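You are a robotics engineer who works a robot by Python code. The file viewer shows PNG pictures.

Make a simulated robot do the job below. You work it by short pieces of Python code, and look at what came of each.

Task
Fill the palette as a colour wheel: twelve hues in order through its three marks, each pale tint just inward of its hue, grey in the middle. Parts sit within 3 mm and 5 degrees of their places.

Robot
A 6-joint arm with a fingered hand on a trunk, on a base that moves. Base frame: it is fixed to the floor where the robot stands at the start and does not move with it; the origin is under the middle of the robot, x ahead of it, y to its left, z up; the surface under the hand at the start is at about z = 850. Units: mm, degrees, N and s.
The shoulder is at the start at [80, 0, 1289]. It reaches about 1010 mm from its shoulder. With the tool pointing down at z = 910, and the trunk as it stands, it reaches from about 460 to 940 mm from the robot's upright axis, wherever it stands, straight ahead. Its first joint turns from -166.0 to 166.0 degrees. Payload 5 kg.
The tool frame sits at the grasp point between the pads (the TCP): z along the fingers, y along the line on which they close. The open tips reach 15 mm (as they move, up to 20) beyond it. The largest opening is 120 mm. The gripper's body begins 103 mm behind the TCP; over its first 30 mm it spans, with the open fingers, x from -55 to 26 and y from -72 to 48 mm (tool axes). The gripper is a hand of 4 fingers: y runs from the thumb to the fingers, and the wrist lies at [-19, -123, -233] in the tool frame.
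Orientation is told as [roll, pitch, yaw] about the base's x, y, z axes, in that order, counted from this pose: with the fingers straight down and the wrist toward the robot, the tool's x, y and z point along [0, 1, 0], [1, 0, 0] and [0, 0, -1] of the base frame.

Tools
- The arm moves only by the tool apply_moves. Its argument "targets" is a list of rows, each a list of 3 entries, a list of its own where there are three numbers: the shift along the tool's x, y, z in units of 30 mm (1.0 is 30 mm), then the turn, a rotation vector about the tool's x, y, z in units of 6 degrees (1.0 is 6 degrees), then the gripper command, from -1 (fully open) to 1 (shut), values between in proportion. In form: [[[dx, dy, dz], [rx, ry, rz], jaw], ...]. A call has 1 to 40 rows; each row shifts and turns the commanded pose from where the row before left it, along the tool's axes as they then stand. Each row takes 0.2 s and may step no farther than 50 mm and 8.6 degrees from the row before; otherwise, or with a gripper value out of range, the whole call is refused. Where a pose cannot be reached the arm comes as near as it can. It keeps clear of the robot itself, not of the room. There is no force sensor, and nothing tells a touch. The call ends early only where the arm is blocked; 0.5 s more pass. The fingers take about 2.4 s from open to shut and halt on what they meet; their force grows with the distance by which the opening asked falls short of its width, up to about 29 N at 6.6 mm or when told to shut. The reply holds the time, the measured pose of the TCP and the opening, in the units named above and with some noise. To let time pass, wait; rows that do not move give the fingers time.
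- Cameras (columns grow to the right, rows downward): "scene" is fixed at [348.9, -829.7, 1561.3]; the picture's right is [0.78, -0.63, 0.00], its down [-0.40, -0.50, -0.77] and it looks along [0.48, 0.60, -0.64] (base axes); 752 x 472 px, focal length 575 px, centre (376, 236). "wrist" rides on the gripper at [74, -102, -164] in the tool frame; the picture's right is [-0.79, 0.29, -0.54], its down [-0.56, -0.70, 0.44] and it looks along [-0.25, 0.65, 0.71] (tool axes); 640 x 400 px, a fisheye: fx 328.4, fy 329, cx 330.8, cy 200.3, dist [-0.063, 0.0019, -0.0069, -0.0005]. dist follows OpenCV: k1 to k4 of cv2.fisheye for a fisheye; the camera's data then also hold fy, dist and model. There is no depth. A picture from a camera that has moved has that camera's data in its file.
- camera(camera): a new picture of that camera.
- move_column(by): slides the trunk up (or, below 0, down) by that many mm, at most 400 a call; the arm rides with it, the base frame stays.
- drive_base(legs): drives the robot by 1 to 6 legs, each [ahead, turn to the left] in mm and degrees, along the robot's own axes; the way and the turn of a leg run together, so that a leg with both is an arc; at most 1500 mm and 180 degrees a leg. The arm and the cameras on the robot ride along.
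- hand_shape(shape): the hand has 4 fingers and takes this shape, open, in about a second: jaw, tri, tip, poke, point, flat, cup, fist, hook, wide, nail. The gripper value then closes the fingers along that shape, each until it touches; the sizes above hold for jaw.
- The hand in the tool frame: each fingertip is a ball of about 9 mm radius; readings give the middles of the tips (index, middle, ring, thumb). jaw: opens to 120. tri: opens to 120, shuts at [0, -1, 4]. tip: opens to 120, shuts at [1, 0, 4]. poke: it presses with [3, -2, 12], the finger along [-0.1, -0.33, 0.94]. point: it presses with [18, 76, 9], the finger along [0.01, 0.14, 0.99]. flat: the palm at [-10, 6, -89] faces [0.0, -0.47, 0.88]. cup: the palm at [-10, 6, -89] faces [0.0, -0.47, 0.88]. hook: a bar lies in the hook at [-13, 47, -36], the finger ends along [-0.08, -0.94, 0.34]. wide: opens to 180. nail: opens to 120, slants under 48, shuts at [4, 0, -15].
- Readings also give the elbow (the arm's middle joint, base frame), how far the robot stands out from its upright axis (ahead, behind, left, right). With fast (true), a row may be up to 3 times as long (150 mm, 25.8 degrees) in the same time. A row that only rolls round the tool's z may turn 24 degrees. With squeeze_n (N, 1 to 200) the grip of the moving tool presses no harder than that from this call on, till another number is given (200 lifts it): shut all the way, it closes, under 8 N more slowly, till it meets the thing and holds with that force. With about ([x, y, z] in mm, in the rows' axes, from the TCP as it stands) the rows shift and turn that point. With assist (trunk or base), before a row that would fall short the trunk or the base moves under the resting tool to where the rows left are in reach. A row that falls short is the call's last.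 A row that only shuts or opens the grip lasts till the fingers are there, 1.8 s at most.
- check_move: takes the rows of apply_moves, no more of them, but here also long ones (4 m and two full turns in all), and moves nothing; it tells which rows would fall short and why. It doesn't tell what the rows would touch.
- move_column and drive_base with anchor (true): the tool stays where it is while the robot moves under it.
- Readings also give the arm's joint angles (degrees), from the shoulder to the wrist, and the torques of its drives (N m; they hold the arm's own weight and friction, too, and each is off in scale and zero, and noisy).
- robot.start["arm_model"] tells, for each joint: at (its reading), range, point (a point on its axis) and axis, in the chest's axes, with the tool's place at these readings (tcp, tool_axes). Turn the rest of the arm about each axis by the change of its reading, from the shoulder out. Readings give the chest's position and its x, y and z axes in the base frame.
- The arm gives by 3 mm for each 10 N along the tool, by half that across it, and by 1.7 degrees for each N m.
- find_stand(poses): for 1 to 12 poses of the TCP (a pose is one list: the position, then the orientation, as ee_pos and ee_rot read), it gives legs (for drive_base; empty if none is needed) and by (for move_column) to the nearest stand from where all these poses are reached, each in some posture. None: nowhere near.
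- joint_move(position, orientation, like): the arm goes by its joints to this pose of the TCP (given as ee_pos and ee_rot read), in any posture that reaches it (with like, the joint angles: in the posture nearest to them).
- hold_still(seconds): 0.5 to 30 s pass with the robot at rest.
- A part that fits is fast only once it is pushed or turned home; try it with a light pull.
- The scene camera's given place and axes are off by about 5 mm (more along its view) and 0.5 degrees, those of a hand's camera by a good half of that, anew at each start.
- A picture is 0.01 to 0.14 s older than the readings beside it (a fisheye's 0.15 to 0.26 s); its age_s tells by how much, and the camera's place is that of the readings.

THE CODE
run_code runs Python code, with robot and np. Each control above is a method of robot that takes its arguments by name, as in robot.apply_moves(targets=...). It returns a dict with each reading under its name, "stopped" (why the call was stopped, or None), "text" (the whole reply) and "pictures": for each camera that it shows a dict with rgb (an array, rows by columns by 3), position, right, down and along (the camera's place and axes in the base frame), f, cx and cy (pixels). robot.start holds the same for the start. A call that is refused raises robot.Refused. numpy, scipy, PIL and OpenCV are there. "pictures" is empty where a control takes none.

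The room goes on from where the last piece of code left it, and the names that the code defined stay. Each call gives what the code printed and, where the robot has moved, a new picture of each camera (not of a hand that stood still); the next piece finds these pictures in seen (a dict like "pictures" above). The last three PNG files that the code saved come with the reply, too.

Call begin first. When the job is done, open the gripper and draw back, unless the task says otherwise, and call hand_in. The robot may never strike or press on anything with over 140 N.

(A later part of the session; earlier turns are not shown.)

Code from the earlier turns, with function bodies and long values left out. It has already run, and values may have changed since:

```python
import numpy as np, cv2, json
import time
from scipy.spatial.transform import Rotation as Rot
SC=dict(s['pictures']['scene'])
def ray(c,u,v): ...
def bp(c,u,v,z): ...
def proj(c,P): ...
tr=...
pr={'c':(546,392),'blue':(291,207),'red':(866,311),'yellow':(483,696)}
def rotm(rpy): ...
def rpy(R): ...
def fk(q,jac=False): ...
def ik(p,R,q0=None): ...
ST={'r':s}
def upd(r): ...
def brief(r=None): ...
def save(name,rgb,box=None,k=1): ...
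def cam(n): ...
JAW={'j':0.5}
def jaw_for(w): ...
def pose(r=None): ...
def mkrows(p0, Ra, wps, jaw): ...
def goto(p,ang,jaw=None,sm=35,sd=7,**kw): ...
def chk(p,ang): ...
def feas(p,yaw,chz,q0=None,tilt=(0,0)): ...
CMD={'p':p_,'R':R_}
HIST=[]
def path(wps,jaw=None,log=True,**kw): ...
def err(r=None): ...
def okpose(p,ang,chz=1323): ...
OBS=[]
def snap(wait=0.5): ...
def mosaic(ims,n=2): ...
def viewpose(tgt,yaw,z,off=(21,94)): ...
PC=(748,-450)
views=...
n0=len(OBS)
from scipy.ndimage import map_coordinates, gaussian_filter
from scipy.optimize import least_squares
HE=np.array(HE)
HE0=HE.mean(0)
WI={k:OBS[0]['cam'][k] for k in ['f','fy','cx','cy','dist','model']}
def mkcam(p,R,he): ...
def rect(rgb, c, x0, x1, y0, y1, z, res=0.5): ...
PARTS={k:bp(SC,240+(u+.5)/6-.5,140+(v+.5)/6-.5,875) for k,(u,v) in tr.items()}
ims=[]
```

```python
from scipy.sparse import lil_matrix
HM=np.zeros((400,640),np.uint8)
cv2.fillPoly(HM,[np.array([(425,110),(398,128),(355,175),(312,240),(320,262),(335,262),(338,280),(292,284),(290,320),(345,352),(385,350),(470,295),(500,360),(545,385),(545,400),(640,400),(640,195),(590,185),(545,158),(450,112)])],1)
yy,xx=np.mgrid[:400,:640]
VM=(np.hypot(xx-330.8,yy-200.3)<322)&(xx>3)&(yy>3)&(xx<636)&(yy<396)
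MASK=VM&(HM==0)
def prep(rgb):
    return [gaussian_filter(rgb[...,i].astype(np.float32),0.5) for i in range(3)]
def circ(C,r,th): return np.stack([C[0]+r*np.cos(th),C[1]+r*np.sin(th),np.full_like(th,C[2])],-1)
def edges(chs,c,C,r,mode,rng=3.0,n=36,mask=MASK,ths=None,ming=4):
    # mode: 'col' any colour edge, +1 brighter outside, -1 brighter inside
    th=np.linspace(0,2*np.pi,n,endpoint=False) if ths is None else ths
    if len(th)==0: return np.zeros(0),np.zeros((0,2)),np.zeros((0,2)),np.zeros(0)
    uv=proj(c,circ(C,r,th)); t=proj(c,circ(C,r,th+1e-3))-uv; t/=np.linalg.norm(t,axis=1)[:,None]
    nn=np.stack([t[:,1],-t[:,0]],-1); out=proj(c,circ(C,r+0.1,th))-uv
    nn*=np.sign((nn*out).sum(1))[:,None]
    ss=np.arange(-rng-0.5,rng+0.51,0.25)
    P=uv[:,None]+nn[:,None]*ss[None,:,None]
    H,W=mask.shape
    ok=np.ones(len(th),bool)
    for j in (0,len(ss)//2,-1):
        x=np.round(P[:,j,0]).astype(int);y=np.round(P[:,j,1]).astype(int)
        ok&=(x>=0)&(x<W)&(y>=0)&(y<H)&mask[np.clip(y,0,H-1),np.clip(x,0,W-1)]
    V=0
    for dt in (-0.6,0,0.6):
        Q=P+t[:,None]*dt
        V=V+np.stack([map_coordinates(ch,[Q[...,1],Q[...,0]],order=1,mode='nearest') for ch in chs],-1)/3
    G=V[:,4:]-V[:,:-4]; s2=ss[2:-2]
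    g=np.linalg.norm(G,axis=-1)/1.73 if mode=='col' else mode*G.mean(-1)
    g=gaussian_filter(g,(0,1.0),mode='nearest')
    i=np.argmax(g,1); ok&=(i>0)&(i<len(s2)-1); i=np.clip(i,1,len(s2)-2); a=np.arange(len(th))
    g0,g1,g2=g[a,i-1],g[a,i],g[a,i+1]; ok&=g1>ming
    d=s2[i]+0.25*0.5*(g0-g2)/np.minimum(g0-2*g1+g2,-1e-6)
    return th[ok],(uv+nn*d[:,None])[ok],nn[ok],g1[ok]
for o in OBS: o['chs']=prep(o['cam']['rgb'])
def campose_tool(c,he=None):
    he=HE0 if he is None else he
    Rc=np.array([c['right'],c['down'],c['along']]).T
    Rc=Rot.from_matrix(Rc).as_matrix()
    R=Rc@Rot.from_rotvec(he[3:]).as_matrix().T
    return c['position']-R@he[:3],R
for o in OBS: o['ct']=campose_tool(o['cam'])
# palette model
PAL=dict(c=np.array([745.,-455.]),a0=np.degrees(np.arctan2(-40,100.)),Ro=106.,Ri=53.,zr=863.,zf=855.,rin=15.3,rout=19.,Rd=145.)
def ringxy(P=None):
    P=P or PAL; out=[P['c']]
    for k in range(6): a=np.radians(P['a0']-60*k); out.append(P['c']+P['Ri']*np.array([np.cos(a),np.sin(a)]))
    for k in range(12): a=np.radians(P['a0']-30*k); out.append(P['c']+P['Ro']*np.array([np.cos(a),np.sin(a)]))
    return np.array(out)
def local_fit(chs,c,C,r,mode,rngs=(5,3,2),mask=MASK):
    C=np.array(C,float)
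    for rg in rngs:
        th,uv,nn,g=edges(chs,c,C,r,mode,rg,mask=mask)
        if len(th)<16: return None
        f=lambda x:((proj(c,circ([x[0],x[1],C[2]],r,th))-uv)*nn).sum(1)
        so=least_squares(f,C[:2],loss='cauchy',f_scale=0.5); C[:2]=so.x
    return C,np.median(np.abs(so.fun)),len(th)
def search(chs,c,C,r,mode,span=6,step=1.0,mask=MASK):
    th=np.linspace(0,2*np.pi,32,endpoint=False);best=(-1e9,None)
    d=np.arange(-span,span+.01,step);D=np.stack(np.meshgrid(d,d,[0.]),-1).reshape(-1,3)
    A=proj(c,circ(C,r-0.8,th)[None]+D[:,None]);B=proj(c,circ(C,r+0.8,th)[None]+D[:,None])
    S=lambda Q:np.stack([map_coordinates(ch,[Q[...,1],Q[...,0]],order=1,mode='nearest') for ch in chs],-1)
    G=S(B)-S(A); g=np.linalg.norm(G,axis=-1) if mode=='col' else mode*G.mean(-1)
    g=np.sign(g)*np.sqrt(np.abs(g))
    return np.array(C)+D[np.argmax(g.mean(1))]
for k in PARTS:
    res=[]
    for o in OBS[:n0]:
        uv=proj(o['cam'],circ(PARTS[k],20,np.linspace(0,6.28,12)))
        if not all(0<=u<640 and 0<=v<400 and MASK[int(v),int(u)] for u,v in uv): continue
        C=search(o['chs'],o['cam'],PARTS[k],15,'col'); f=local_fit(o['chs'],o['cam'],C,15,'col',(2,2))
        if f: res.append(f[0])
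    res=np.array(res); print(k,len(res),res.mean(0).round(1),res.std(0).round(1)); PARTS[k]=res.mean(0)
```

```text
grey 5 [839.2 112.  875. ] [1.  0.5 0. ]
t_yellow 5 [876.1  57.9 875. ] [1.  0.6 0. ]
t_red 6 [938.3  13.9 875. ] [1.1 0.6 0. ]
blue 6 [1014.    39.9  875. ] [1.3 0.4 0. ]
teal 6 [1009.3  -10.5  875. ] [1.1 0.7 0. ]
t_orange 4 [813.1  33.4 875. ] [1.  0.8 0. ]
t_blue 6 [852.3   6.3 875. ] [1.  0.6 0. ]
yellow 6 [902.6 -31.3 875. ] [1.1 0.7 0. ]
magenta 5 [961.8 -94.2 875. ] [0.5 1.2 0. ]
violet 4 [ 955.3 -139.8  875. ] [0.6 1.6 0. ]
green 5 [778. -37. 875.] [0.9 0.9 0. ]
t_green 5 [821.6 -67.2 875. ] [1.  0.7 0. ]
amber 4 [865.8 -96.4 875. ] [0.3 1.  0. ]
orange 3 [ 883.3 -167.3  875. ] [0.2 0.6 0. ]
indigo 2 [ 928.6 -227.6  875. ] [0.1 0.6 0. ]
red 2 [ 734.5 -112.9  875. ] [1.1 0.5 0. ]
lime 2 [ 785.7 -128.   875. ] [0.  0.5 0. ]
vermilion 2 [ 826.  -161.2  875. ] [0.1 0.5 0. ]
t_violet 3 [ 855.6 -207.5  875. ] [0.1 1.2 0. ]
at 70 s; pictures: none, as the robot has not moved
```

```python
NAMES=list(PARTS)
# initial ring centres
RX=ringxy()
acc=[[] for _ in RX]
for o in OBS[n0:]:
    for i,xy in enumerate(RX):
        C=np.r_[xy,863.]
        uv=proj(o['cam'],circ(C,22,np.linspace(0,6.28,12)))
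        if not all(0<=u<640 and 0<=v<400 and MASK[int(v),int(u)] for u,v in uv): continue
        C=search(o['chs'],o['cam'],C,15.3,1,5); f=local_fit(o['chs'],o['cam'],C,15.3,1,(2,2))
        if f: acc[i].append(f[0][:2])
RXm=np.array([np.median(a,0) for a in acc])
for i in range(19): print(i,len(acc[i]),RXm[i].round(1),np.std(acc[i],0).round(1),np.linalg.norm(RXm[i]-RXm[0]).round(1),np.degrees(np.arctan2(*(RXm[i]-RXm[0])[::-1])).round(1))
```

```text
0 10 [ 747.7 -455.2] [0.9 0.8] 0.0 0.0
1 10 [ 798.  -475.6] [1.  0.8] 54.2 -22.0
2 9 [ 755.2 -509.3] [1.  0.8] 54.5 -82.0
3 9 [ 705.  -488.9] [1.  0.7] 54.3 -141.8
4 9 [ 697.3 -435.1] [1.  0.8] 54.3 158.2
5 10 [ 740.1 -401.4] [0.9 0.9] 54.3 98.0
6 10 [ 790.5 -421.9] [0.9 0.9] 54.2 37.9
7 7 [ 846.2 -497.3] [2.9 3.9] 107.1 -23.1
8 9 [ 813.3 -539.4] [1.1 1. ] 106.7 -52.0
9 7 [ 762.6 -560.8] [1.  0.6] 106.7 -81.9
10 4 [ 707.7 -554.4] [0.2 0.4] 106.9 -111.9
11 3 [ 663.2 -520.5] [0.4 0.5] 106.7 -142.3
12 8 [ 642.1 -470.1] [1.  0.8] 106.6 -172.0
13 9 [ 648.8 -415.4] [0.9 0.9] 106.6 158.1
14 10 [ 682. -371.] [0.9 0.9] 106.8 127.9
15 5 [ 733.8 -351. ] [3.8 3.2] 105.2 97.6
16 10 [ 787.7 -356.5] [1.  0.9] 106.6 67.9
17 10 [ 831.7 -389.8] [1.  0.9] 106.5 37.9
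18 10 [ 853.1 -440.5] [1.1 0.9] 106.5 7.9
at 70 s; pictures: none, as the robot has not moved
```

```python
PAL.update(c=np.array([747.7,-455.2]),a0=-22.05,Ro=106.6,Ri=54.3)
G=dict(zp=875.,rp=15.,zb=860.,rb=15.)
HEX=HE0.copy()
for o in OBS: o['d']=np.zeros(6)
def vpose(o,d=None):
    d=o['d'] if d is None else d
    p,R=o['ct']; return p+d[:3],Rot.from_rotvec(np.radians(d[3:])).as_matrix()@R
COL={7,11,15}
def circles(P,G,PT):
    RX=ringxy(P); L={}
    for k in PT: L[('p',k)]=(np.r_[PT[k][:2],G['zp']],G['rp'])
    for i,xy in enumerate(RX):
        L[('ri',i)]=(np.r_[xy,P['zr']],P['rin']); L[('ro',i)]=(np.r_[xy,P['zr']],P['rout'])
        L[('fi',i)]=(np.r_[xy,P['zf']],P.get('rfi',15.3)); L[('fo',i)]=(np.r_[xy,P['zf']],P.get('rfo',19.))
    L[('disc',0)]=(np.r_[P['c'],P['zf']],P['Rd'])
    return L
def collect(o,L,rng,kinds):
    c=mkcam(*vpose(o),HEX); E=[]
    for key,(C,r) in L.items():
        if key[0] not in kinds: continue
        v=C-c['position']; 
        if v@c['along']<50: continue
        if np.linalg.norm(v)>480: continue
        az=np.arctan2(v[1],v[0]); inc=np.hypot(v[0],v[1])/abs(v[2])
        ths=None
        if key[0]=='p': mode='col'
        elif key[0]=='disc': mode='col'; ths=az+np.linspace(-2,2,150)
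        else:
            if key[1] in COL: continue
            mode={'ri':1,'ro':-1,'fi':-1,'fo':1}[key[0]]
            if key[0]=='fi': ths=az+np.linspace(-.8,.8,9)
            if key[0]=='fo': ths=az+np.pi+np.linspace(-.8,.8,9)
            if key[0] in('fi','fo') and inc<0.5: continue
        th,uv,nn,g=edges(o['chs'],c,C,r,mode,rng,ths=ths,n=30)
        if len(th)>=5: E.append((key,th,uv,nn))
    return E
PK=['a0','Ro','Ri','zr','zf','rin','rout','Rd','rfi','rfo']
PAL.setdefault('rfi',15.3);PAL.setdefault('rfo',19.)
def bundle(obs,rng,kinds,sp=0.7,sr=0.1):
    global HEX
    L=circles(PAL,G,PARTS)
    EE=[collect(o,L,rng,kinds) for o in obs]
    x0=np.r_[HEX,PAL['c'],[PAL[k] for k in PK],G['zp'],G['rp'],np.concatenate([PARTS[k][:2] for k in NAMES]),np.concatenate([o['d'] for o in obs])]
    ng=6+2+len(PK)+2+2*len(NAMES)
    pre=[]
    for E in EE:
        keys=[e[0] for e in E]; idx=np.concatenate([np.full(len(e[1]),i) for i,e in enumerate(E)])
        pre.append((keys,idx,np.concatenate([e[1] for e in E]),np.concatenate([e[2] for e in E]),np.concatenate([e[3] for e in E])))
    def unpack(x):
        P=dict(zip(PK,x[8:8+len(PK)]));P['c']=x[6:8];j=8+len(PK)
        g=dict(G,zp=x[j],rp=x[j+1]);PT={k:np.r_[x[j+2+2*i:j+4+2*i],x[j]] for i,k in enumerate(NAMES)}
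        return x[:6],P,g,PT,x[ng:].reshape(-1,6)
    def f(x,raw=False):
        he,P,g,PT,D=unpack(x);L=circles(P,g,PT);out=[]
        for o,d,(keys,idx,th,uv,nn) in zip(obs,D,pre):
            c=mkcam(*vpose(o,d),he)
            CC=np.array([np.r_[L[k][0],L[k][1]] for k in keys])[idx]
            X=CC[:,:3]+CC[:,3:]*np.stack([np.cos(th),np.sin(th),0*th],-1)
            e=((proj(c,X)-uv)*nn).sum(1)
            if raw: out.append(e); continue
            out.append(np.sign(e)*np.sqrt(np.log1p((e/0.4)**2))*0.5)
        if raw: return out
        out.append((D/np.r_[[sp]*3,[sr]*3]).ravel()); out.append((he-HE0)/np.r_[[3]*3,[0.007]*3]); out.append((x[6:ng]-x0[6:ng])*0.01)
        return np.concatenate(out)
    n=len(f(x0));S=lil_matrix((n,len(x0)),dtype=int);S[:,:ng]=1;i=0
    for j,p in enumerate(pre): S[i:i+len(p[1]),ng+6*j:ng+6*j+6]=1;i+=len(p[1])
    for j in range(6*len(obs)): S[i+j,ng+j]=1
    from scipy.optimize._numdiff import approx_derivative,group_columns
    S=S.tocsc();gr=group_columns(S);x=x0.copy()
    for it in range(6):
        J=approx_derivative(f,x,method='2-point',abs_step=1e-5,sparsity=(S,gr)); H=(J.T@J).toarray()
        x=x-np.linalg.solve(H,J.T@f(x))
    he,P,g,PT,D=unpack(x);HEX=he.copy();PAL.update(P);G.update(g);PARTS.update(PT)
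    for o,d in zip(obs,D): o['d']=d.copy()
    sd=np.sqrt(np.diag(np.linalg.inv(H)))
    print('med',np.round([np.median(np.abs(e)) for e in f(x,True)],2))
    print('he',(HEX-HE0)[:3].round(2),np.degrees(HEX-HE0)[3:].round(2),'sd',sd[:3].round(2),{k:np.round(v,2) for k,v in PAL.items()},G)
t=time.time()
bundle(OBS,3,{'p','ri','disc'}); print(time.time()-t)
bundle(OBS,2,{'p','ri','ro','disc','fi','fo'})
bundle(OBS,1.5,{'p','ri','ro','disc','fi','fo'})
for o in OBS:
    p,R=vpose(o)
    print(o['d'].round(2),'| meas',(o['meas'][0]-p).round(1),'| cmd',(o['cmd'][0]-p).round(1),np.degrees(Rot.from_matrix(o['cmd'][1]@R.T).as_rotvec()).round(2))
```

```text
med [0.15 0.15 0.16 0.16 0.18 0.17 0.18 0.16 0.13 0.14 0.12 0.14 0.15 0.14
 0.13 0.16 0.16]
he [-0.52 -0.3  -3.02] [-0.18  0.05  0.01] sd [0.49 0.48 1.29] {'c': array([ 746.51, -455.73]), 'a0': np.float64(-22.12), 'Ro': np.float64(106.1), 'Ri': np.float64(54.07), 'zr': np.float64(867.34), 'zf': np.float64(859.42), 'rin': np.float64(15.23), 'rout': np.float64(19.0), 'Rd': np.float64(149.49), 'rfi': np.float64(15.3), 'rfo': np.float64(19.0)} {'zp': np.float64(876.7663353888325), 'rp': np.float64(14.67997036874698), 'zb': 860.0, 'rb': 15.0}
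2.122633695602417
med [0.13 0.15 0.15 0.15 0.17 0.16 0.16 0.13 0.12 0.13 0.12 0.12 0.14 0.12
 0.13 0.12 0.18]
he [-0.74 -0.17 -3.25] [-0.12  0.05  0.02] sd [0.47 0.47 1.27] {'c': array([ 746.54, -455.8 ]), 'a0': np.float64(-22.11), 'Ro': np.float64(106.09), 'Ri': np.float64(54.06), 'zr': np.float64(867.54), 'zf': np.float64(859.88), 'rin': np.float64(15.25), 'rout': np.float64(18.99), 'Rd': np.float64(149.23), 'rfi': np.float64(15.3), 'rfo': np.float64(18.95)} {'zp': np.float64(876.997665262474), 'rp': np.float64(14.69724360968594), 'zb': 860.0, 'rb': 15.0}
med [0.13 0.15 0.16 0.16 0.17 0.16 0.16 0.13 0.12 0.13 0.12 0.12 0.13 0.12
 0.13 0.12 0.18]
he [-0.73 -0.16 -3.25] [-0.12  0.05  0.02] sd [0.47 0.47 1.27] {'c': array([ 746.54, -455.8 ]), 'a0': np.float64(-22.11), 'Ro': np.float64(106.09), 'Ri': np.float64(54.06), 'zr': np.float64(867.55), 'zf': np.float64(859.89), 'rin': np.float64(15.25), 'rout': np.float64(18.99), 'Rd': np.float64(149.23), 'rfi': np.float64(15.29), 'rfo': np.float64(18.95)} {'zp': np.float64(877.0021767631546), 'rp': np.float64(14.695844814119207), 'zb': 860.0, 'rb': 15.0}
[-0.76  0.92 -0.53  0.09  0.1  -0.07] | meas [1.  0.6 0.4] | cmd [ 0.4 -0.1  1.4] [-0.46 -0.22 -0.33]
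[-0.56 -0.21 -0.05 -0.    0.01  0.01] | meas [-0.  -0.4 -0.4] | cmd [-0.4  1.   3.3] [-0.22 -0.17 -0.31]
[ 0.05  0.16 -0.79 -0.11  0.07  0.12] | meas [-1.   0.  -0.1] | cmd [-0.6 -1.3  3.1] [-0.4  -0.15 -0.35]
[-0.23 -0.16  0.39  0.01  0.   -0.  ] | meas [ 0.5  0.3 -0.1] | cmd [-3.6 -1.4  1.5] [-0.19 -0.29 -0.56]
[ 0.07 -0.75  0.58 -0.01 -0.07  0.02] | meas [ 0.7 -0.1 -0.1] | cmd [-2.   1.4 -0.2] [-0.41 -0.16 -0.39]
[ 0.64 -0.18 -0.1  -0.01 -0.03 -0.04] | meas [ 0.3 -0.2 -0.4] | cmd [-0.4  0.1  1.5] [-0.01 -0.02 -0.17]
[ 0.48  0.5  -0.17  0.05 -0.04 -0.04] | meas [ 0.1 -0.4 -0.2] | cmd [-1.9 -0.6  3.7] [-0.26 -0.13 -0.06]
[-0.5   0.59  0.3   0.06 -0.05 -0.02] | meas [ 0.5 -1.1 -0.7] | cmd [-1.6  2.1  2.7] [-0.17  0.1  -0.13]
[ 0.12 -0.15  0.25  0.08 -0.03 -0.05] | meas [0.2 0.3 0.7] | cmd [-1.9 -0.1  2.7] [-0.37 -0.05 -0.26]
[ 0.02 -0.25 -0.21  0.04 -0.03  0.07] | meas [ 0.1  1.1 -0.8] | cmd [-3.   0.6  1.7] [ 0.   -0.03 -0.22]
[ 0.45 -0.77  0.3  -0.06 -0.05 -0.03] | meas [-0.6  0.7  0.9] | cmd [-0.1  0.4  4.5] [-0.06 -0.31 -0.15]
[-0.37  0.33  0.21 -0.03  0.    0.09] | meas [-0.4 -0.8  0.7] | cmd [-0.4 -0.9  2.7] [-0.13 -0.39  0.02]
[ 0.96 -0.2  -0.46 -0.04 -0.04 -0.02] | meas [-0.  -0.8 -0. ] | cmd [-1.6 -1.1  2.9] [-0.19 -0.11 -0.26]
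[ 0.34  0.66  0.23 -0.08 -0.   -0.  ] | meas [ 0.5  0.5 -0.5] | cmd [-1.7 -0.4  1.4] [-0.24 -0.28 -0.05]
[-0.28  0.12 -0.96  0.03  0.05 -0.03] | meas [-0.6 -0.4 -0.4] | cmd [-3.1 -0.7  1.5] [-0.3  -0.12 -0.26]
[-0.65 -0.17  0.16 -0.14  0.1   0.02] | meas [ 0.  -0.5  0.4] | cmd [-4.1 -0.4  2.4] [-0.1  -0.23 -0.48]
[ 0.23 -0.45  0.87  0.01 -0.01 -0.04] | meas [-0.3  0.7  0.3] | cmd [-3.5  2.6  1.7] [-0.25 -0.37 -0.48]
at 70 s; pictures: none, as the robot has not moved
```

```python
def refit_cmd(n=40):
    H=HIST[-n:]
    A=np.array([h[0] for h in H]);B=np.array([h[2] for h in H])
    rv=np.mean([Rot.from_matrix(h[3]@h[1].T).as_rotvec() for h in H],0);Re=Rot.from_rotvec(rv).as_matrix()
    t=(B-A@Re.T).mean(0)
    for i,h in enumerate(HIST): HIST[i]=(Re@h[0]+t,Re@h[1],h[2],h[3])
    old=CMD['p'].copy();CMD['p']=Re@CMD['p']+t;CMD['R']=Re@CMD['R']
    print('refit',np.degrees(rv).round(2),(CMD['p']-old).round(2),'res sd',(B-A@Re.T-t).std(0).round(2))
refit_cmd()
def addobs(o):
    o['chs']=prep(o['cam']['rgb']);o['ct']=campose_tool(o['cam']);o['d']=np.zeros(6);OBS.append(o)
n1=len(OBS)
views=[([720,-260,950],[-25,0,-15]),([760,-280,925],[-30,0,-20]),([730,-240,950],[0,-25,10]),([700,-130,930],[0,-30,-10]),([800,-200,950],[20,15,-20]),([800,-230,940],[-20,15,-30])]
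for p,a in views:
    if not okpose(p,a): print('skip',p,a); continue
    goto(p,a); o=snap(); addobs(o); print(np.round(p),a,err(),ST['r']['elbow'])
save('a.png',mosaic([o['cam']['rgb'] for o in OBS[n1:]]))
```

```text
refit [0.22 0.13 0.29] [ 2.19 -0.43 -2.24] res sd [1.61 1.19 0.97]
[ 720 -260  950] [-25, 0, -15] [-0.2   0.6   1.4   0.1  -0.03 -0.2 ] [369.5, -59.8, 956.1]
[ 760 -280  925] [-30, 0, -20] [-1.3   1.2   1.7  -0.09  0.03  0.  ] [393.4, -56.9, 969.4]
[ 730 -240  950] [0, -25, 10] [ 0.4  -0.2   1.2   0.18  0.03 -0.02] [303.8, -97.0, 942.8]
[ 700 -130  930] [0, -30, -10] [-1.   -3.1   0.1  -0.17  0.03 -0.  ] [194.8, 0.8, 915.9]
[ 800 -200  950] [20, 15, -20] [-1.1  -0.5  -1.4   0.15 -0.16 -0.25] [438.9, -130.4, 1021.6]
[ 800 -230  940] [-20, 15, -30] [ 0.1   1.7   0.1  -0.02  0.36 -0.05] [482.9, -71.4, 1040.9]
at 83 s; pictures: scene, wrist, a.png
```

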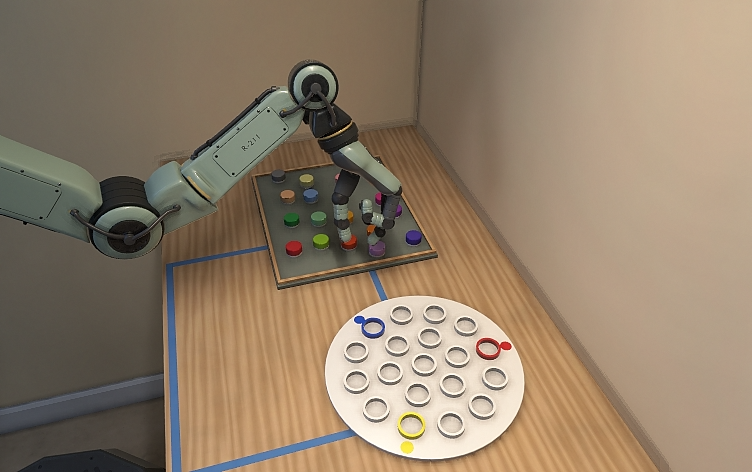

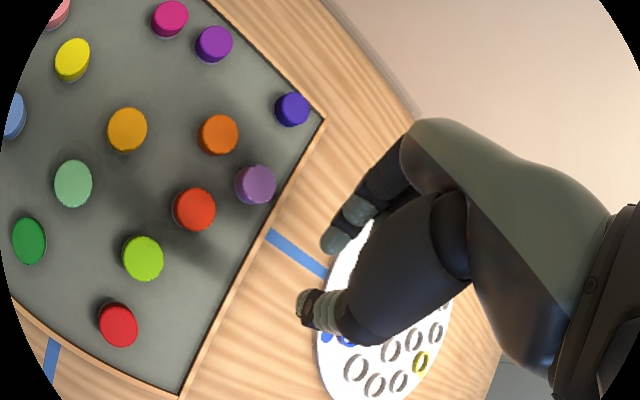

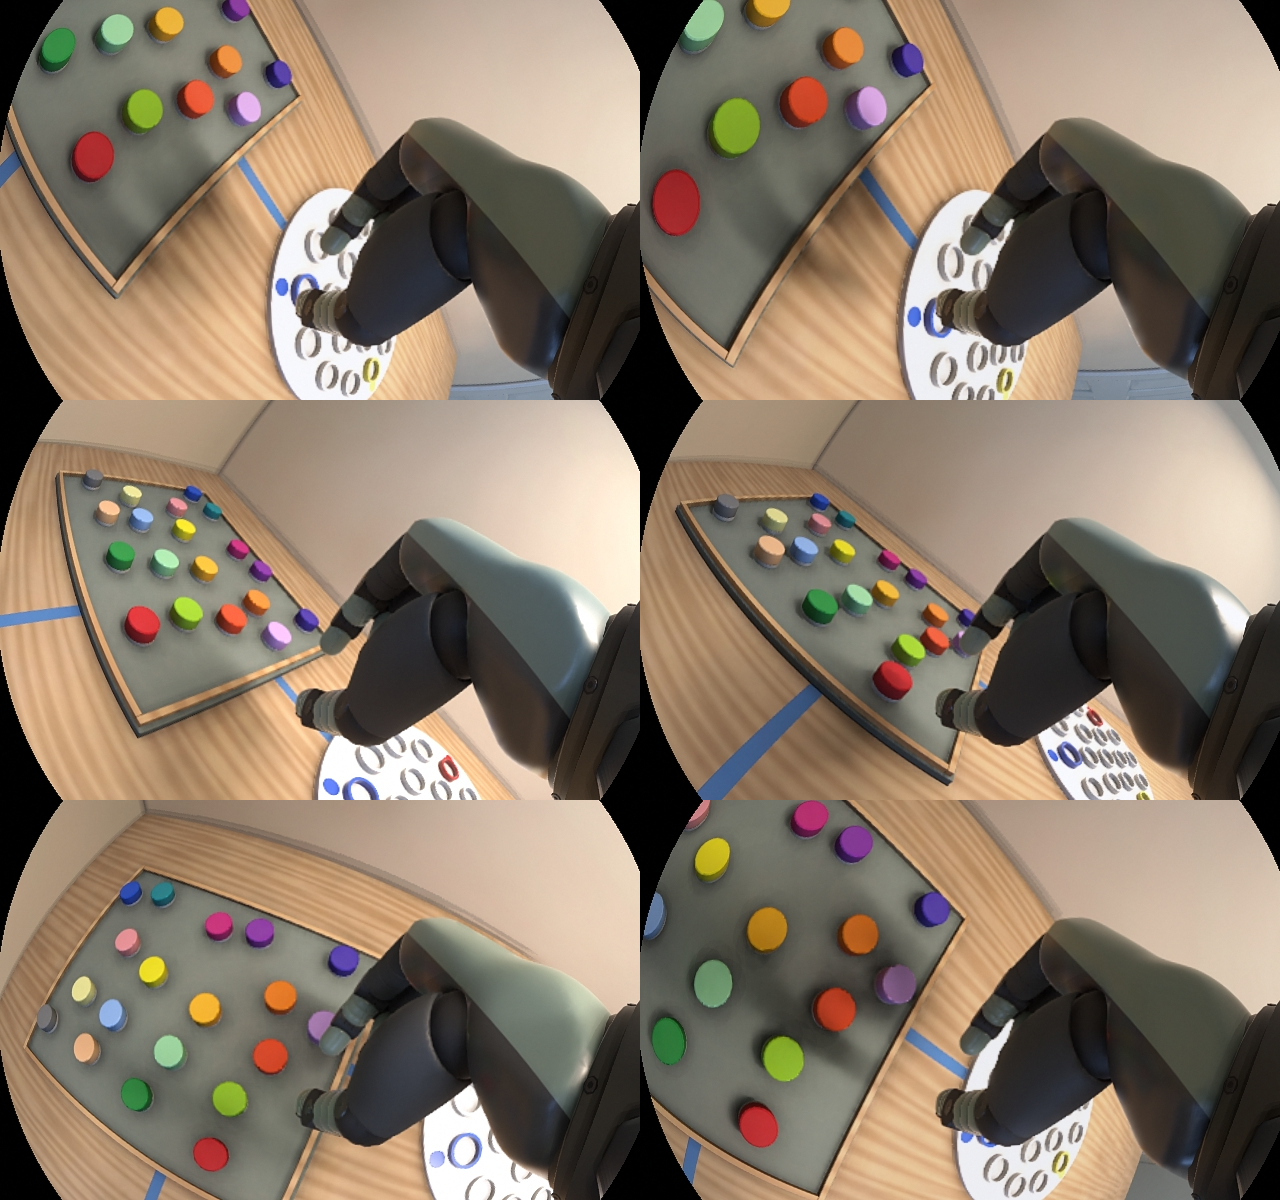

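```python
bundle(OBS,3,{'p','ri','disc'},0.55,0.07)
bundle(OBS,1.5,{'p','ri','ro','disc','fi','fo'},0.55,0.07)
ims=[]
for oi,k in [(n1+3,'red'),(n1+3,'green'),(n1+2,'red'),(n1+1,'vermilion'),(n1+3,'t_orange'),(n1+2,'t_violet')]:
    o=OBS[oi];c=mkcam(*vpose(o),HEX);C=PARTS[k]
    v=C-c['position'];v[2]=0;v/=np.linalg.norm(v);w_=np.array([v[1],-v[0],0])
    # view on a vertical plane through the axis
    a=np.arange(-22,22,0.1);b=np.arange(15,-40,-0.1);A,B=np.meshgrid(a,b)
    X=C+A[...,None]*w_+B[...,None]*np.array([0,0,1.])
    uv=proj(c,X).astype(np.float32);im=cv2.remap(o['cam']['rgb'],uv[...,0],uv[...,1],cv2.INTER_CUBIC)
    for dz,rr in [(0,15),(-14,15),(-20,13)]:
        Q=circ(C+[0,0,dz],rr,np.linspace(0,6.283,60));D=Q-c['position'];Q=c['position']+D*(((C-c['position'])@v)/(D@v))[:,None]
        for q in Q: cv2.circle(im,(int(((q-C)@w_+22)*10),int((15-(q-C)[2])*10)),1,(255,255,255),-1)
    ims.append(im)
save('a.png',mosaic(ims,3))
```

```text
med [0.14 0.14 0.17 0.16 0.18 0.16 0.18 0.14 0.12 0.12 0.12 0.12 0.12 0.13
 0.12 0.14 0.19 0.16 0.2  0.21 0.28 0.13 0.17]
he [-0.85  0.11 -2.99] [-0.11  0.02  0.01] sd [0.32 0.32 0.5 ] {'c': array([ 746.67, -456.04]), 'a0': np.float64(-22.09), 'Ro': np.float64(106.16), 'Ri': np.float64(54.09), 'zr': np.float64(867.16), 'zf': np.float64(859.2), 'rin': np.float64(15.24), 'rout': np.float64(18.99), 'Rd': np.float64(149.5), 'rfi': np.float64(15.29), 'rfo': np.float64(18.95)} {'zp': np.float64(876.6677137895233), 'rp': np.float64(14.727999572025338), 'zb': 860.0, 'rb': 15.0}
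med [0.14 0.14 0.16 0.16 0.18 0.15 0.16 0.13 0.12 0.12 0.12 0.12 0.14 0.12
 0.13 0.12 0.18 0.15 0.18 0.18 0.24 0.13 0.15]
he [-0.92  0.13 -2.89] [-0.12  0.04 -0.01] sd [0.31 0.31 0.49] {'c': array([ 746.64, -456.17]), 'a0': np.float64(-22.08), 'Ro': np.float64(106.07), 'Ri': np.float64(54.04), 'zr': np.float64(867.26), 'zf': np.float64(859.64), 'rin': np.float64(15.23), 'rout': np.float64(18.98), 'Rd': np.float64(149.19), 'rfi': np.float64(15.28), 'rfo': np.float64(18.96)} {'zp': np.float64(876.7090278165495), 'rp': np.float64(14.722296807648366), 'zb': 860.0, 'rb': 15.0}
at 83 s; pictures: a.png
```

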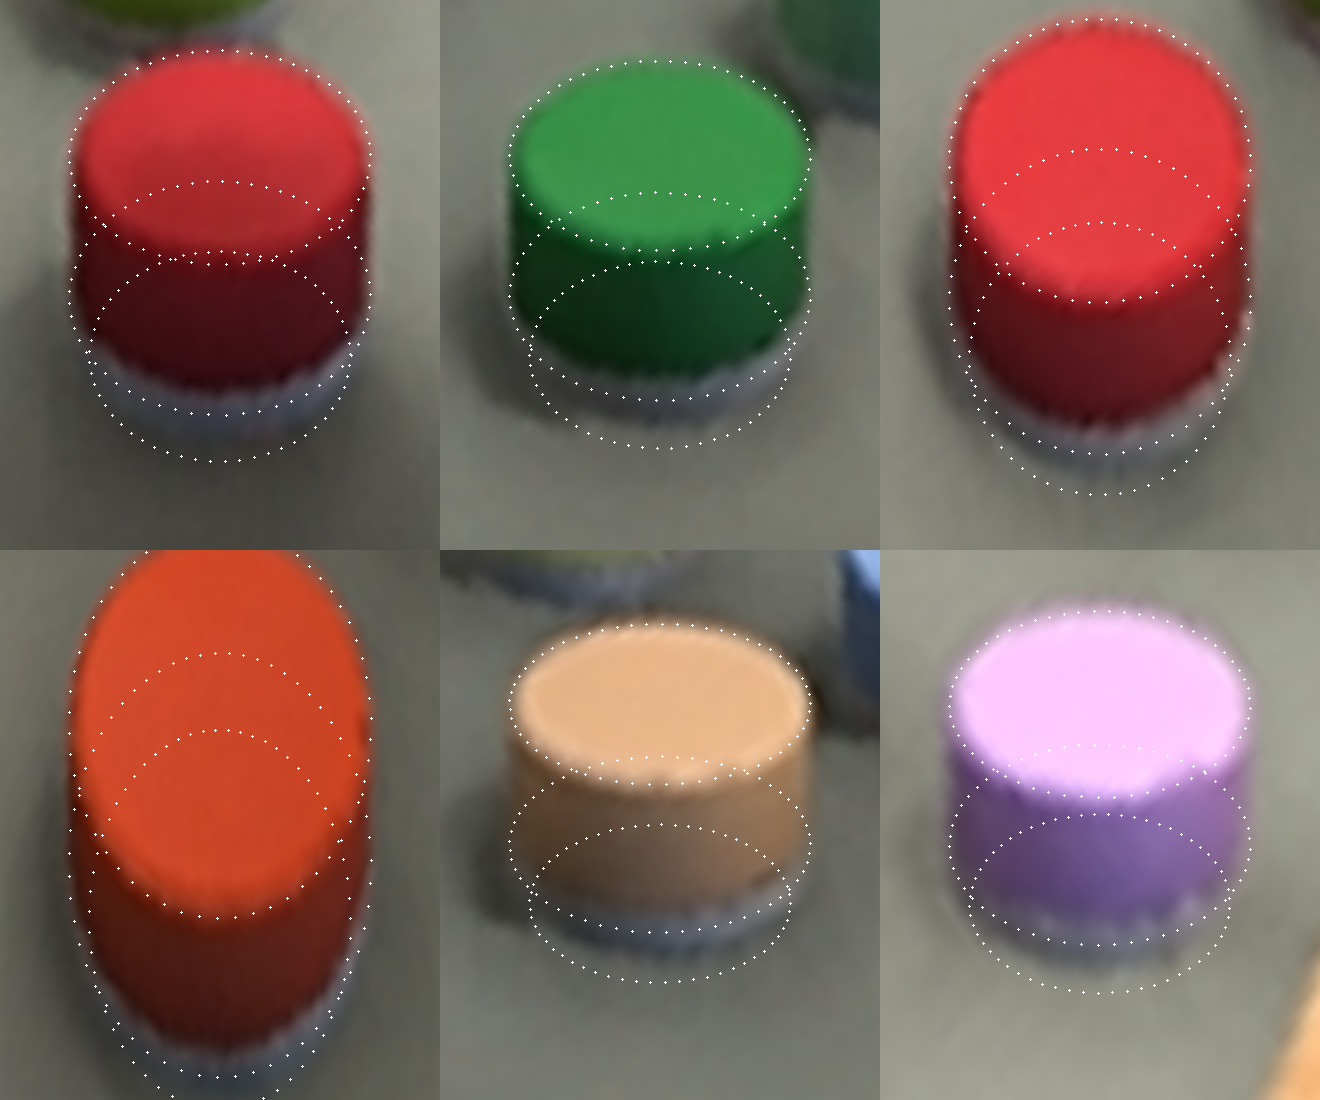

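```python
RX=ringxy()
ims=[]
for oi,i in [(n0+2,15),(n0+3,11),(n0+8,15),(n0+8,12),(n0+2,12),(n0+5,7),(n0+6,15),(n0+6,13)]:
    o=OBS[oi];c=mkcam(*vpose(o),HEX);x,y=RX[i]
    im=rect(o['cam']['rgb'],c,x-22,x+22,y-22,y+22,PAL['zr'],0.11).copy()
    for rr in (15,16,19):
        for a in np.linspace(0,6.283,36): cv2.circle(im,(int(200+rr/.11*np.cos(a)),int(200+rr/.11*np.sin(a))),1,(0,0,0),-1)
    ims.append(im[:400,:400])
save('a.png',mosaic(ims,4))
```

```text
at 83 s; pictures: a.png
```

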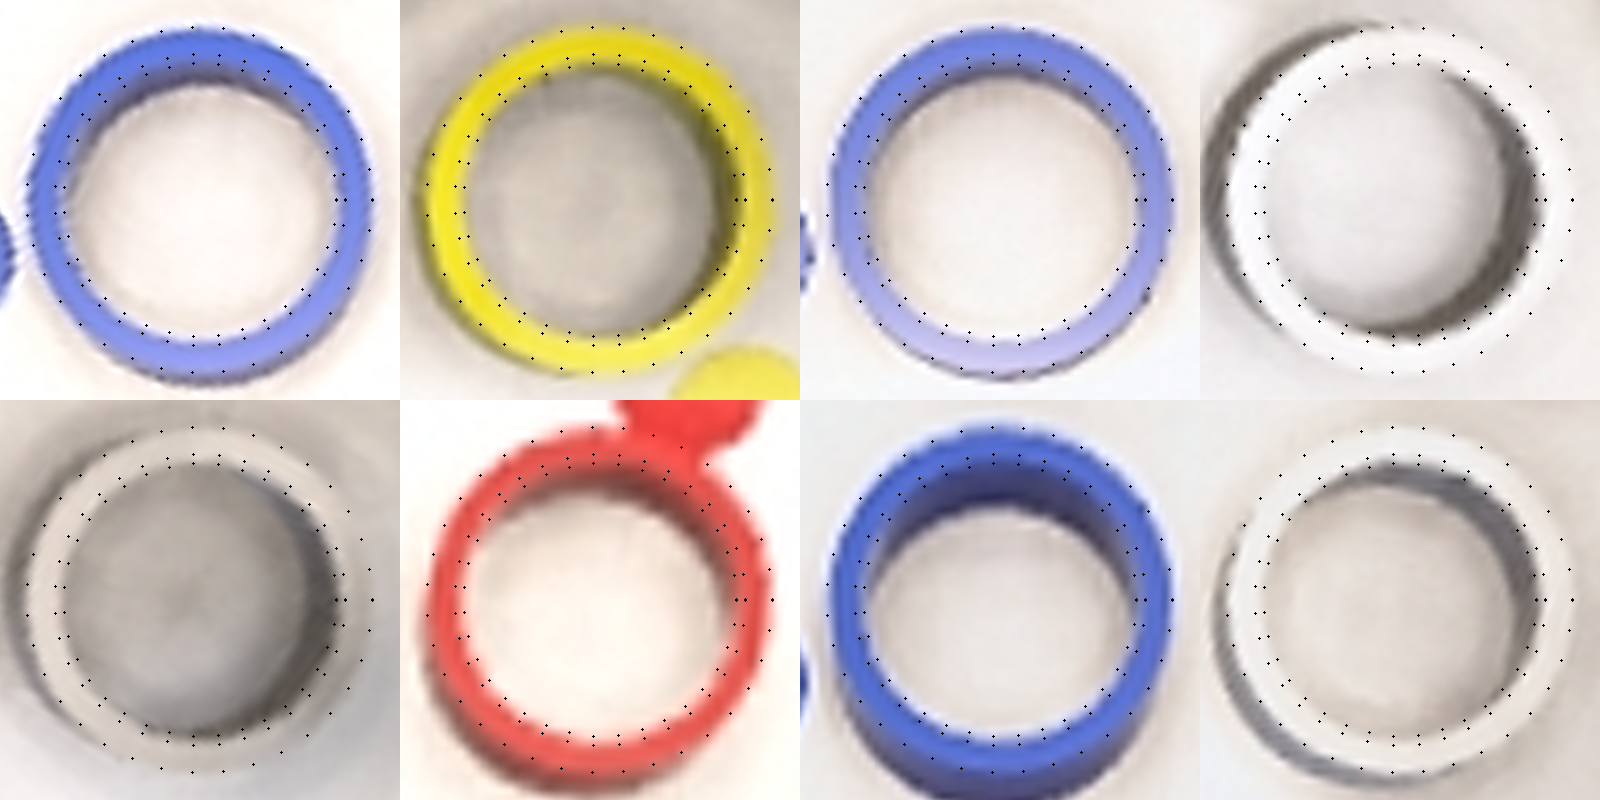

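```python
ims=[]
for oi in [2,4,n1+2,n1+4]:
    o=OBS[oi];c=mkcam(*vpose(o),HEX)
    im=rect(o['cam']['rgb'],c,650,1090,-290,170,864,0.6).copy()
    ims.append(im)
save('a.png',mosaic(ims))
o=OBS[n1+2];save('b.png',o['cam']['rgb'],(110,290,190,350),12)
o=OBS[n1+1];save('c.png',o['cam']['rgb'],(50,320,130,380),12)
```

```text
at 83 s; pictures: a.png, b.png, c.png
```

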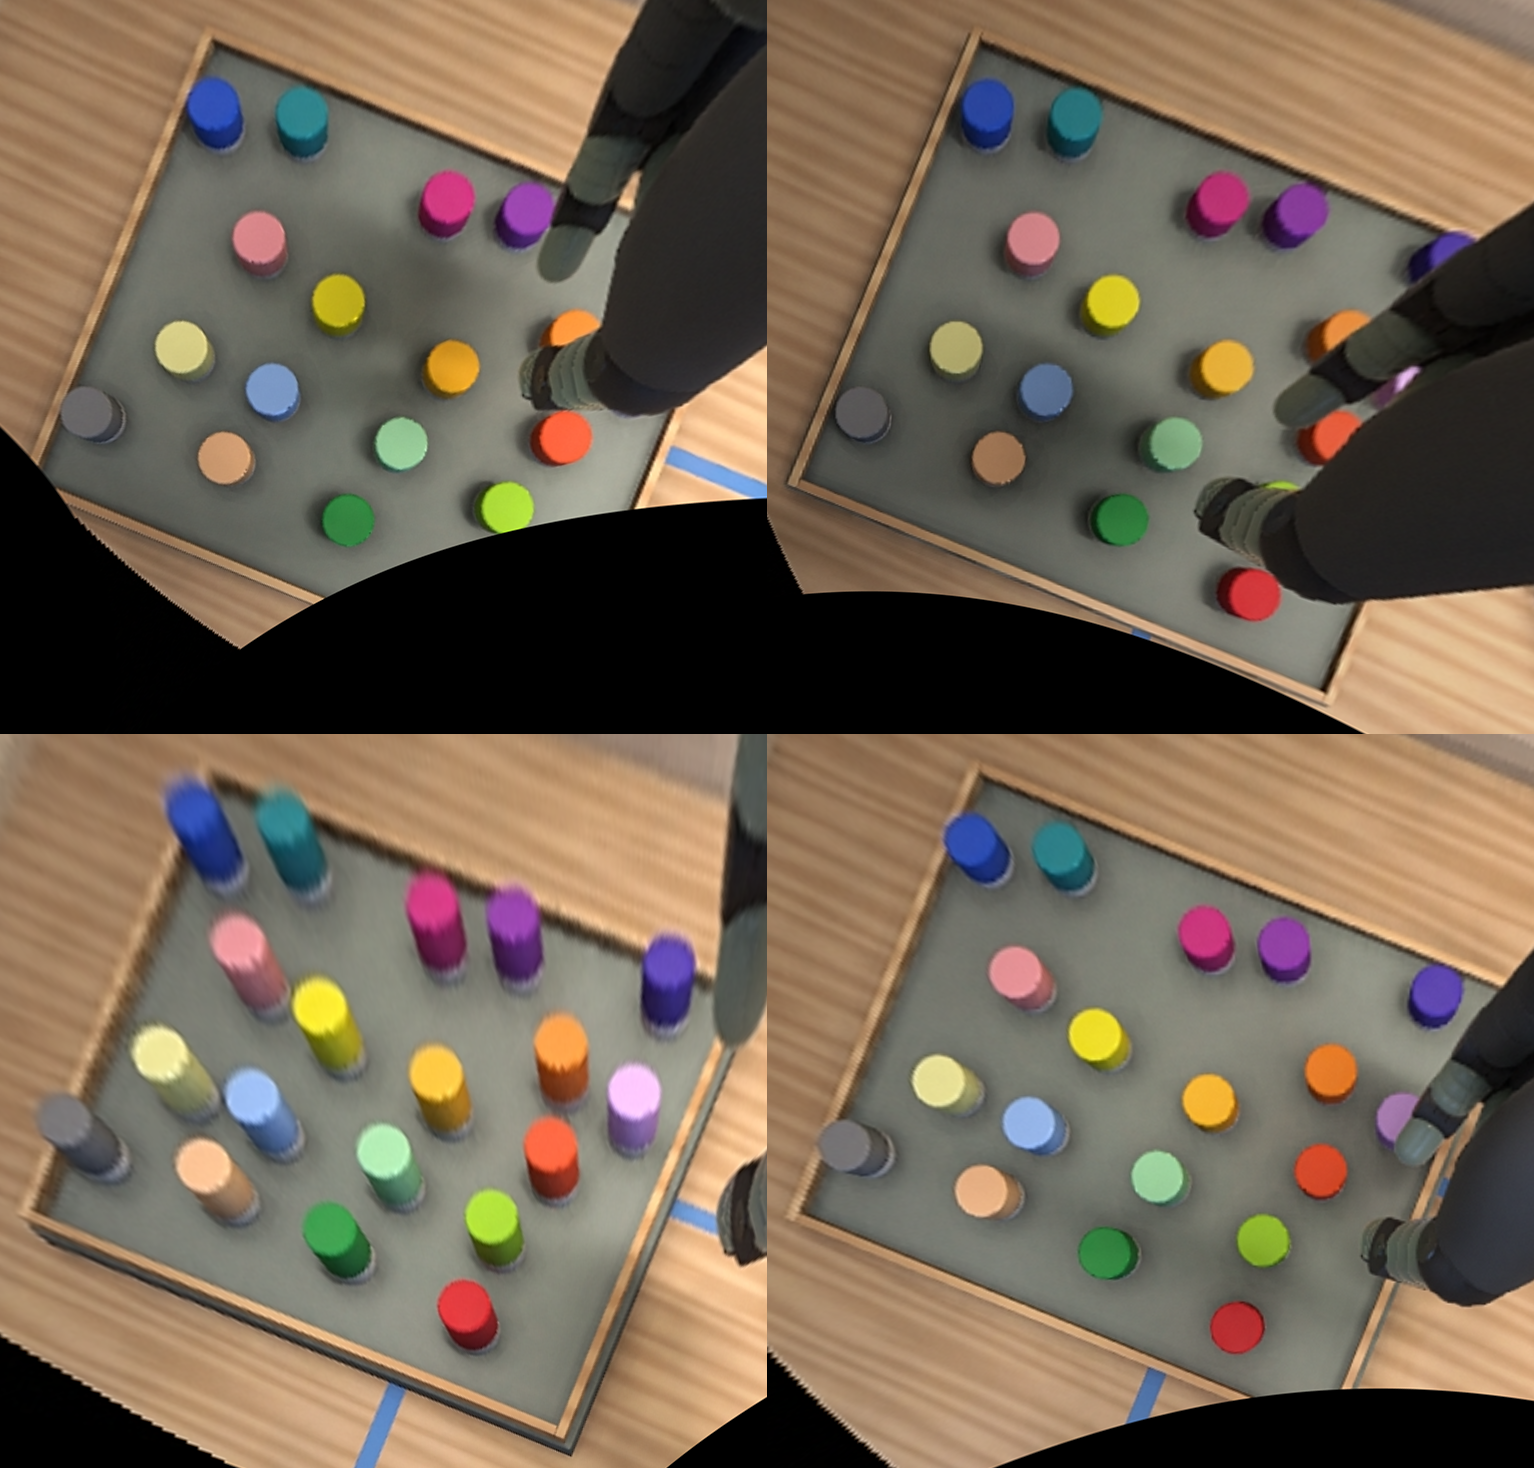

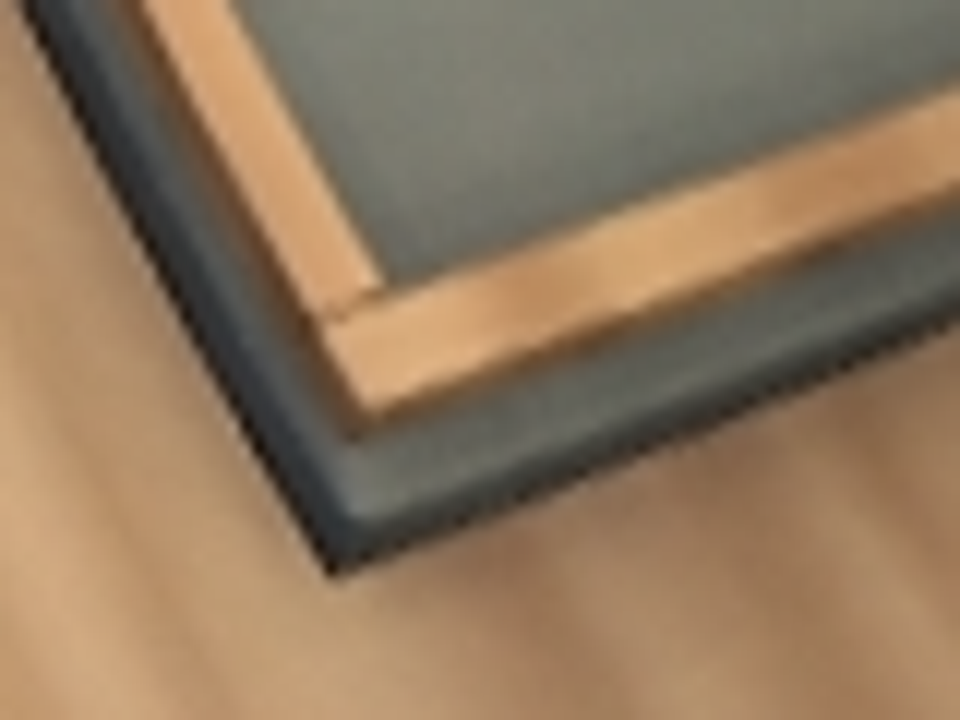

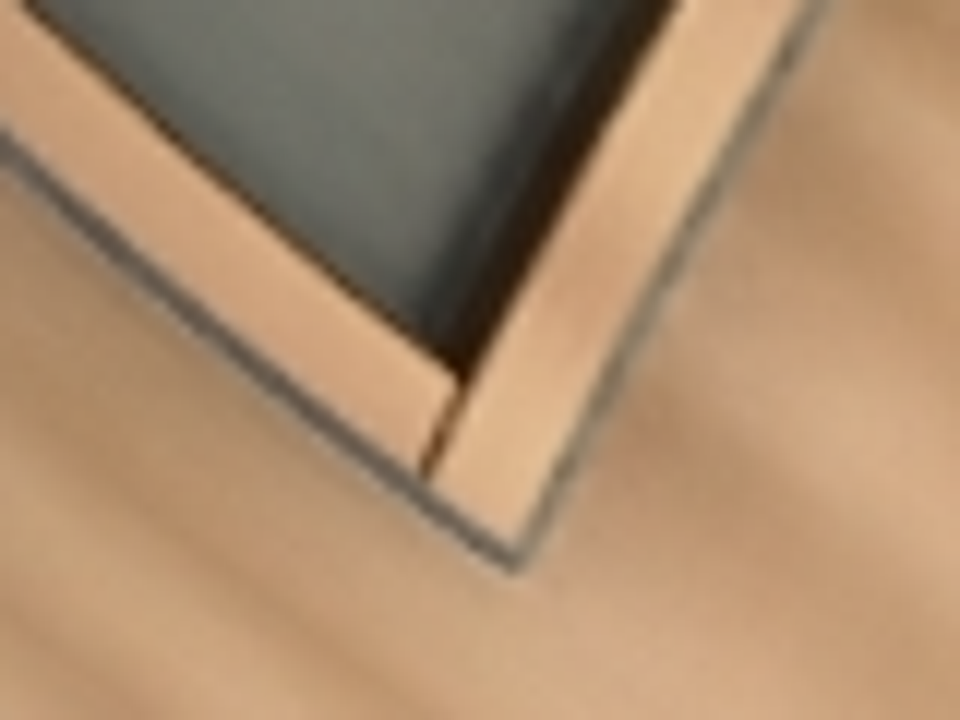

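```python
SLOT=dict(grey=0,t_red=1,t_orange=2,t_yellow=3,t_green=4,t_blue=5,t_violet=6,red=7,vermilion=8,orange=9,amber=10,yellow=11,lime=12,green=13,teal=14,blue=15,indigo=16,violet=17,magenta=18)
TRAY=np.array([(1065,42),(802,149),(676,-165),(939,-272.)])
ONTRAY=set(NAMES); PLACED={}
def tips_xy(C,yaw,w=36):
    T=np.array([[11.3,w/2+9-1.3],[-11.8,w/2+9-1.3],[0,-w/2-9-1.3]])
    R=rotm([0,0,yaw]); return np.array(C[:2])+(R[:2,:2]@T.T).T
def rimdist(p):
    d=[]
    for i in range(4):
        a,b=TRAY[i],TRAY[(i+1)%4];t=(b-a)/np.linalg.norm(b-a);d.append(abs(t[0]*(p-a)[1]-t[1]*(p-a)[0]))
    return min(d)
def azim(C): return np.degrees(np.arctan2(C[1]-0,C[0]-196))
def pick_yaws(k,rest):
    C=PARTS[k];out=[]
    for dy in range(-45,46,5):
        yaw=round(azim(C))+dy
        T=tips_xy(C,yaw)
        cl=min([np.linalg.norm(t-PARTS[j][:2])-24 for t in T for j in rest if j!=k]+[99])
        rd=min(rimdist(t) for t in T)
        ok=okpose([C[0],C[1],876],yaw) and okpose([C[0],C[1],935],yaw)
        if ok: out.append((min(cl,9)+min(rd,7)*0.5-abs(dy)*0.04,yaw,round(cl,1),round(rd,1)))
    return sorted(out)[::-1]
for k in NAMES: print(k,PARTS[k].round(1),pick_yaws(k,ONTRAY)[0][1:])
goto([760,-130,960],-12)
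r=upd(robot.hand_shape(shape='tri')); JAW['j']=jaw_for(36)
r=goto([760,-130,960],-12); r=upd(robot.hold_still(seconds=1.0)); print(r['opening'],r['fingertips'])
C=PARTS['red']
goto([C[0]-1.3,C[1],905],-12); o=snap(); brief(); print(ST['r']['fingertips'])
save('a.png',o['cam']['rgb'],(220,150,460,390),4)
```

```text
grey [839.4 110.9 876.7] (-15, np.float64(15.2), np.float64(6.7))
t_yellow [876.4  56.7 876.7] (5, np.float64(17.3), np.float64(35.7))
t_red [938.7  12.6 876.7] (1, np.float64(21.7), np.float64(54.3))
blue [1014.9   38.6  876.7] (-17, np.float64(17.1), np.float64(8.5))
teal [1009.9  -11.9  876.7] (-21, np.float64(23.0), np.float64(5.2))
t_orange [813.3  32.2 876.7] (33, np.float64(9.2), np.float64(37.7))
t_blue [852.4   5.  876.7] (10, np.float64(10.0), np.float64(76.3))
yellow [902.9 -32.9 876.7] (-3, np.float64(12.9), np.float64(94.4))
magenta [961.9 -95.8 876.7] (-7, np.float64(19.7), np.float64(16.5))
violet [ 955.1 -141.5  876.7] (-16, np.float64(22.9), np.float64(6.9))
green [777.9 -38.4 876.7] (26, np.float64(10.6), np.float64(28.5))
t_green [821.6 -68.7 876.7] (24, np.float64(9.0), np.float64(79.5))
amber [865.5 -98.2 876.7] (2, np.float64(10.2), np.float64(104.7))
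orange [ 882.7 -168.4  876.7] (-29, np.float64(9.6), np.float64(59.9))
indigo [ 928.2 -229.3  876.7] (-7, np.float64(24.1), np.float64(2.0))
red [ 734.8 -114.   876.7] (-17, np.float64(4.9), np.float64(7.3))
lime [ 784.9 -129.2  876.7] (23, np.float64(10.6), np.float64(54.1))
vermilion [ 825.3 -162.5  876.7] (-4, np.float64(9.5), np.float64(49.8))
t_violet [ 854.9 -209.6  876.7] (-18, np.float64(14.4), np.float64(16.2))
36.2 [[11.0, 26.3, 4.8], [-10.7, 26.6, 4.4], [-33.3, -7.7, -64.7], [0.1, -27.3, 3.1]]
t 89.3 pos [734.5, -115.3, 905.7] rot [0.0, 0.1, -12.1] open 36.2 stopped None q [14.7, 15.7, 0.0, 115.8, 1.6, -94.6, -2.1] elbow [337.2, -36.0, 942.5]
[[11.0, 26.3, 4.8], [-10.7, 26.6, 4.4], [-33.3, -7.7, -64.7], [0.1, -27.3, 3.1]]
at 89 s; pictures: scene, wrist, a.png
```

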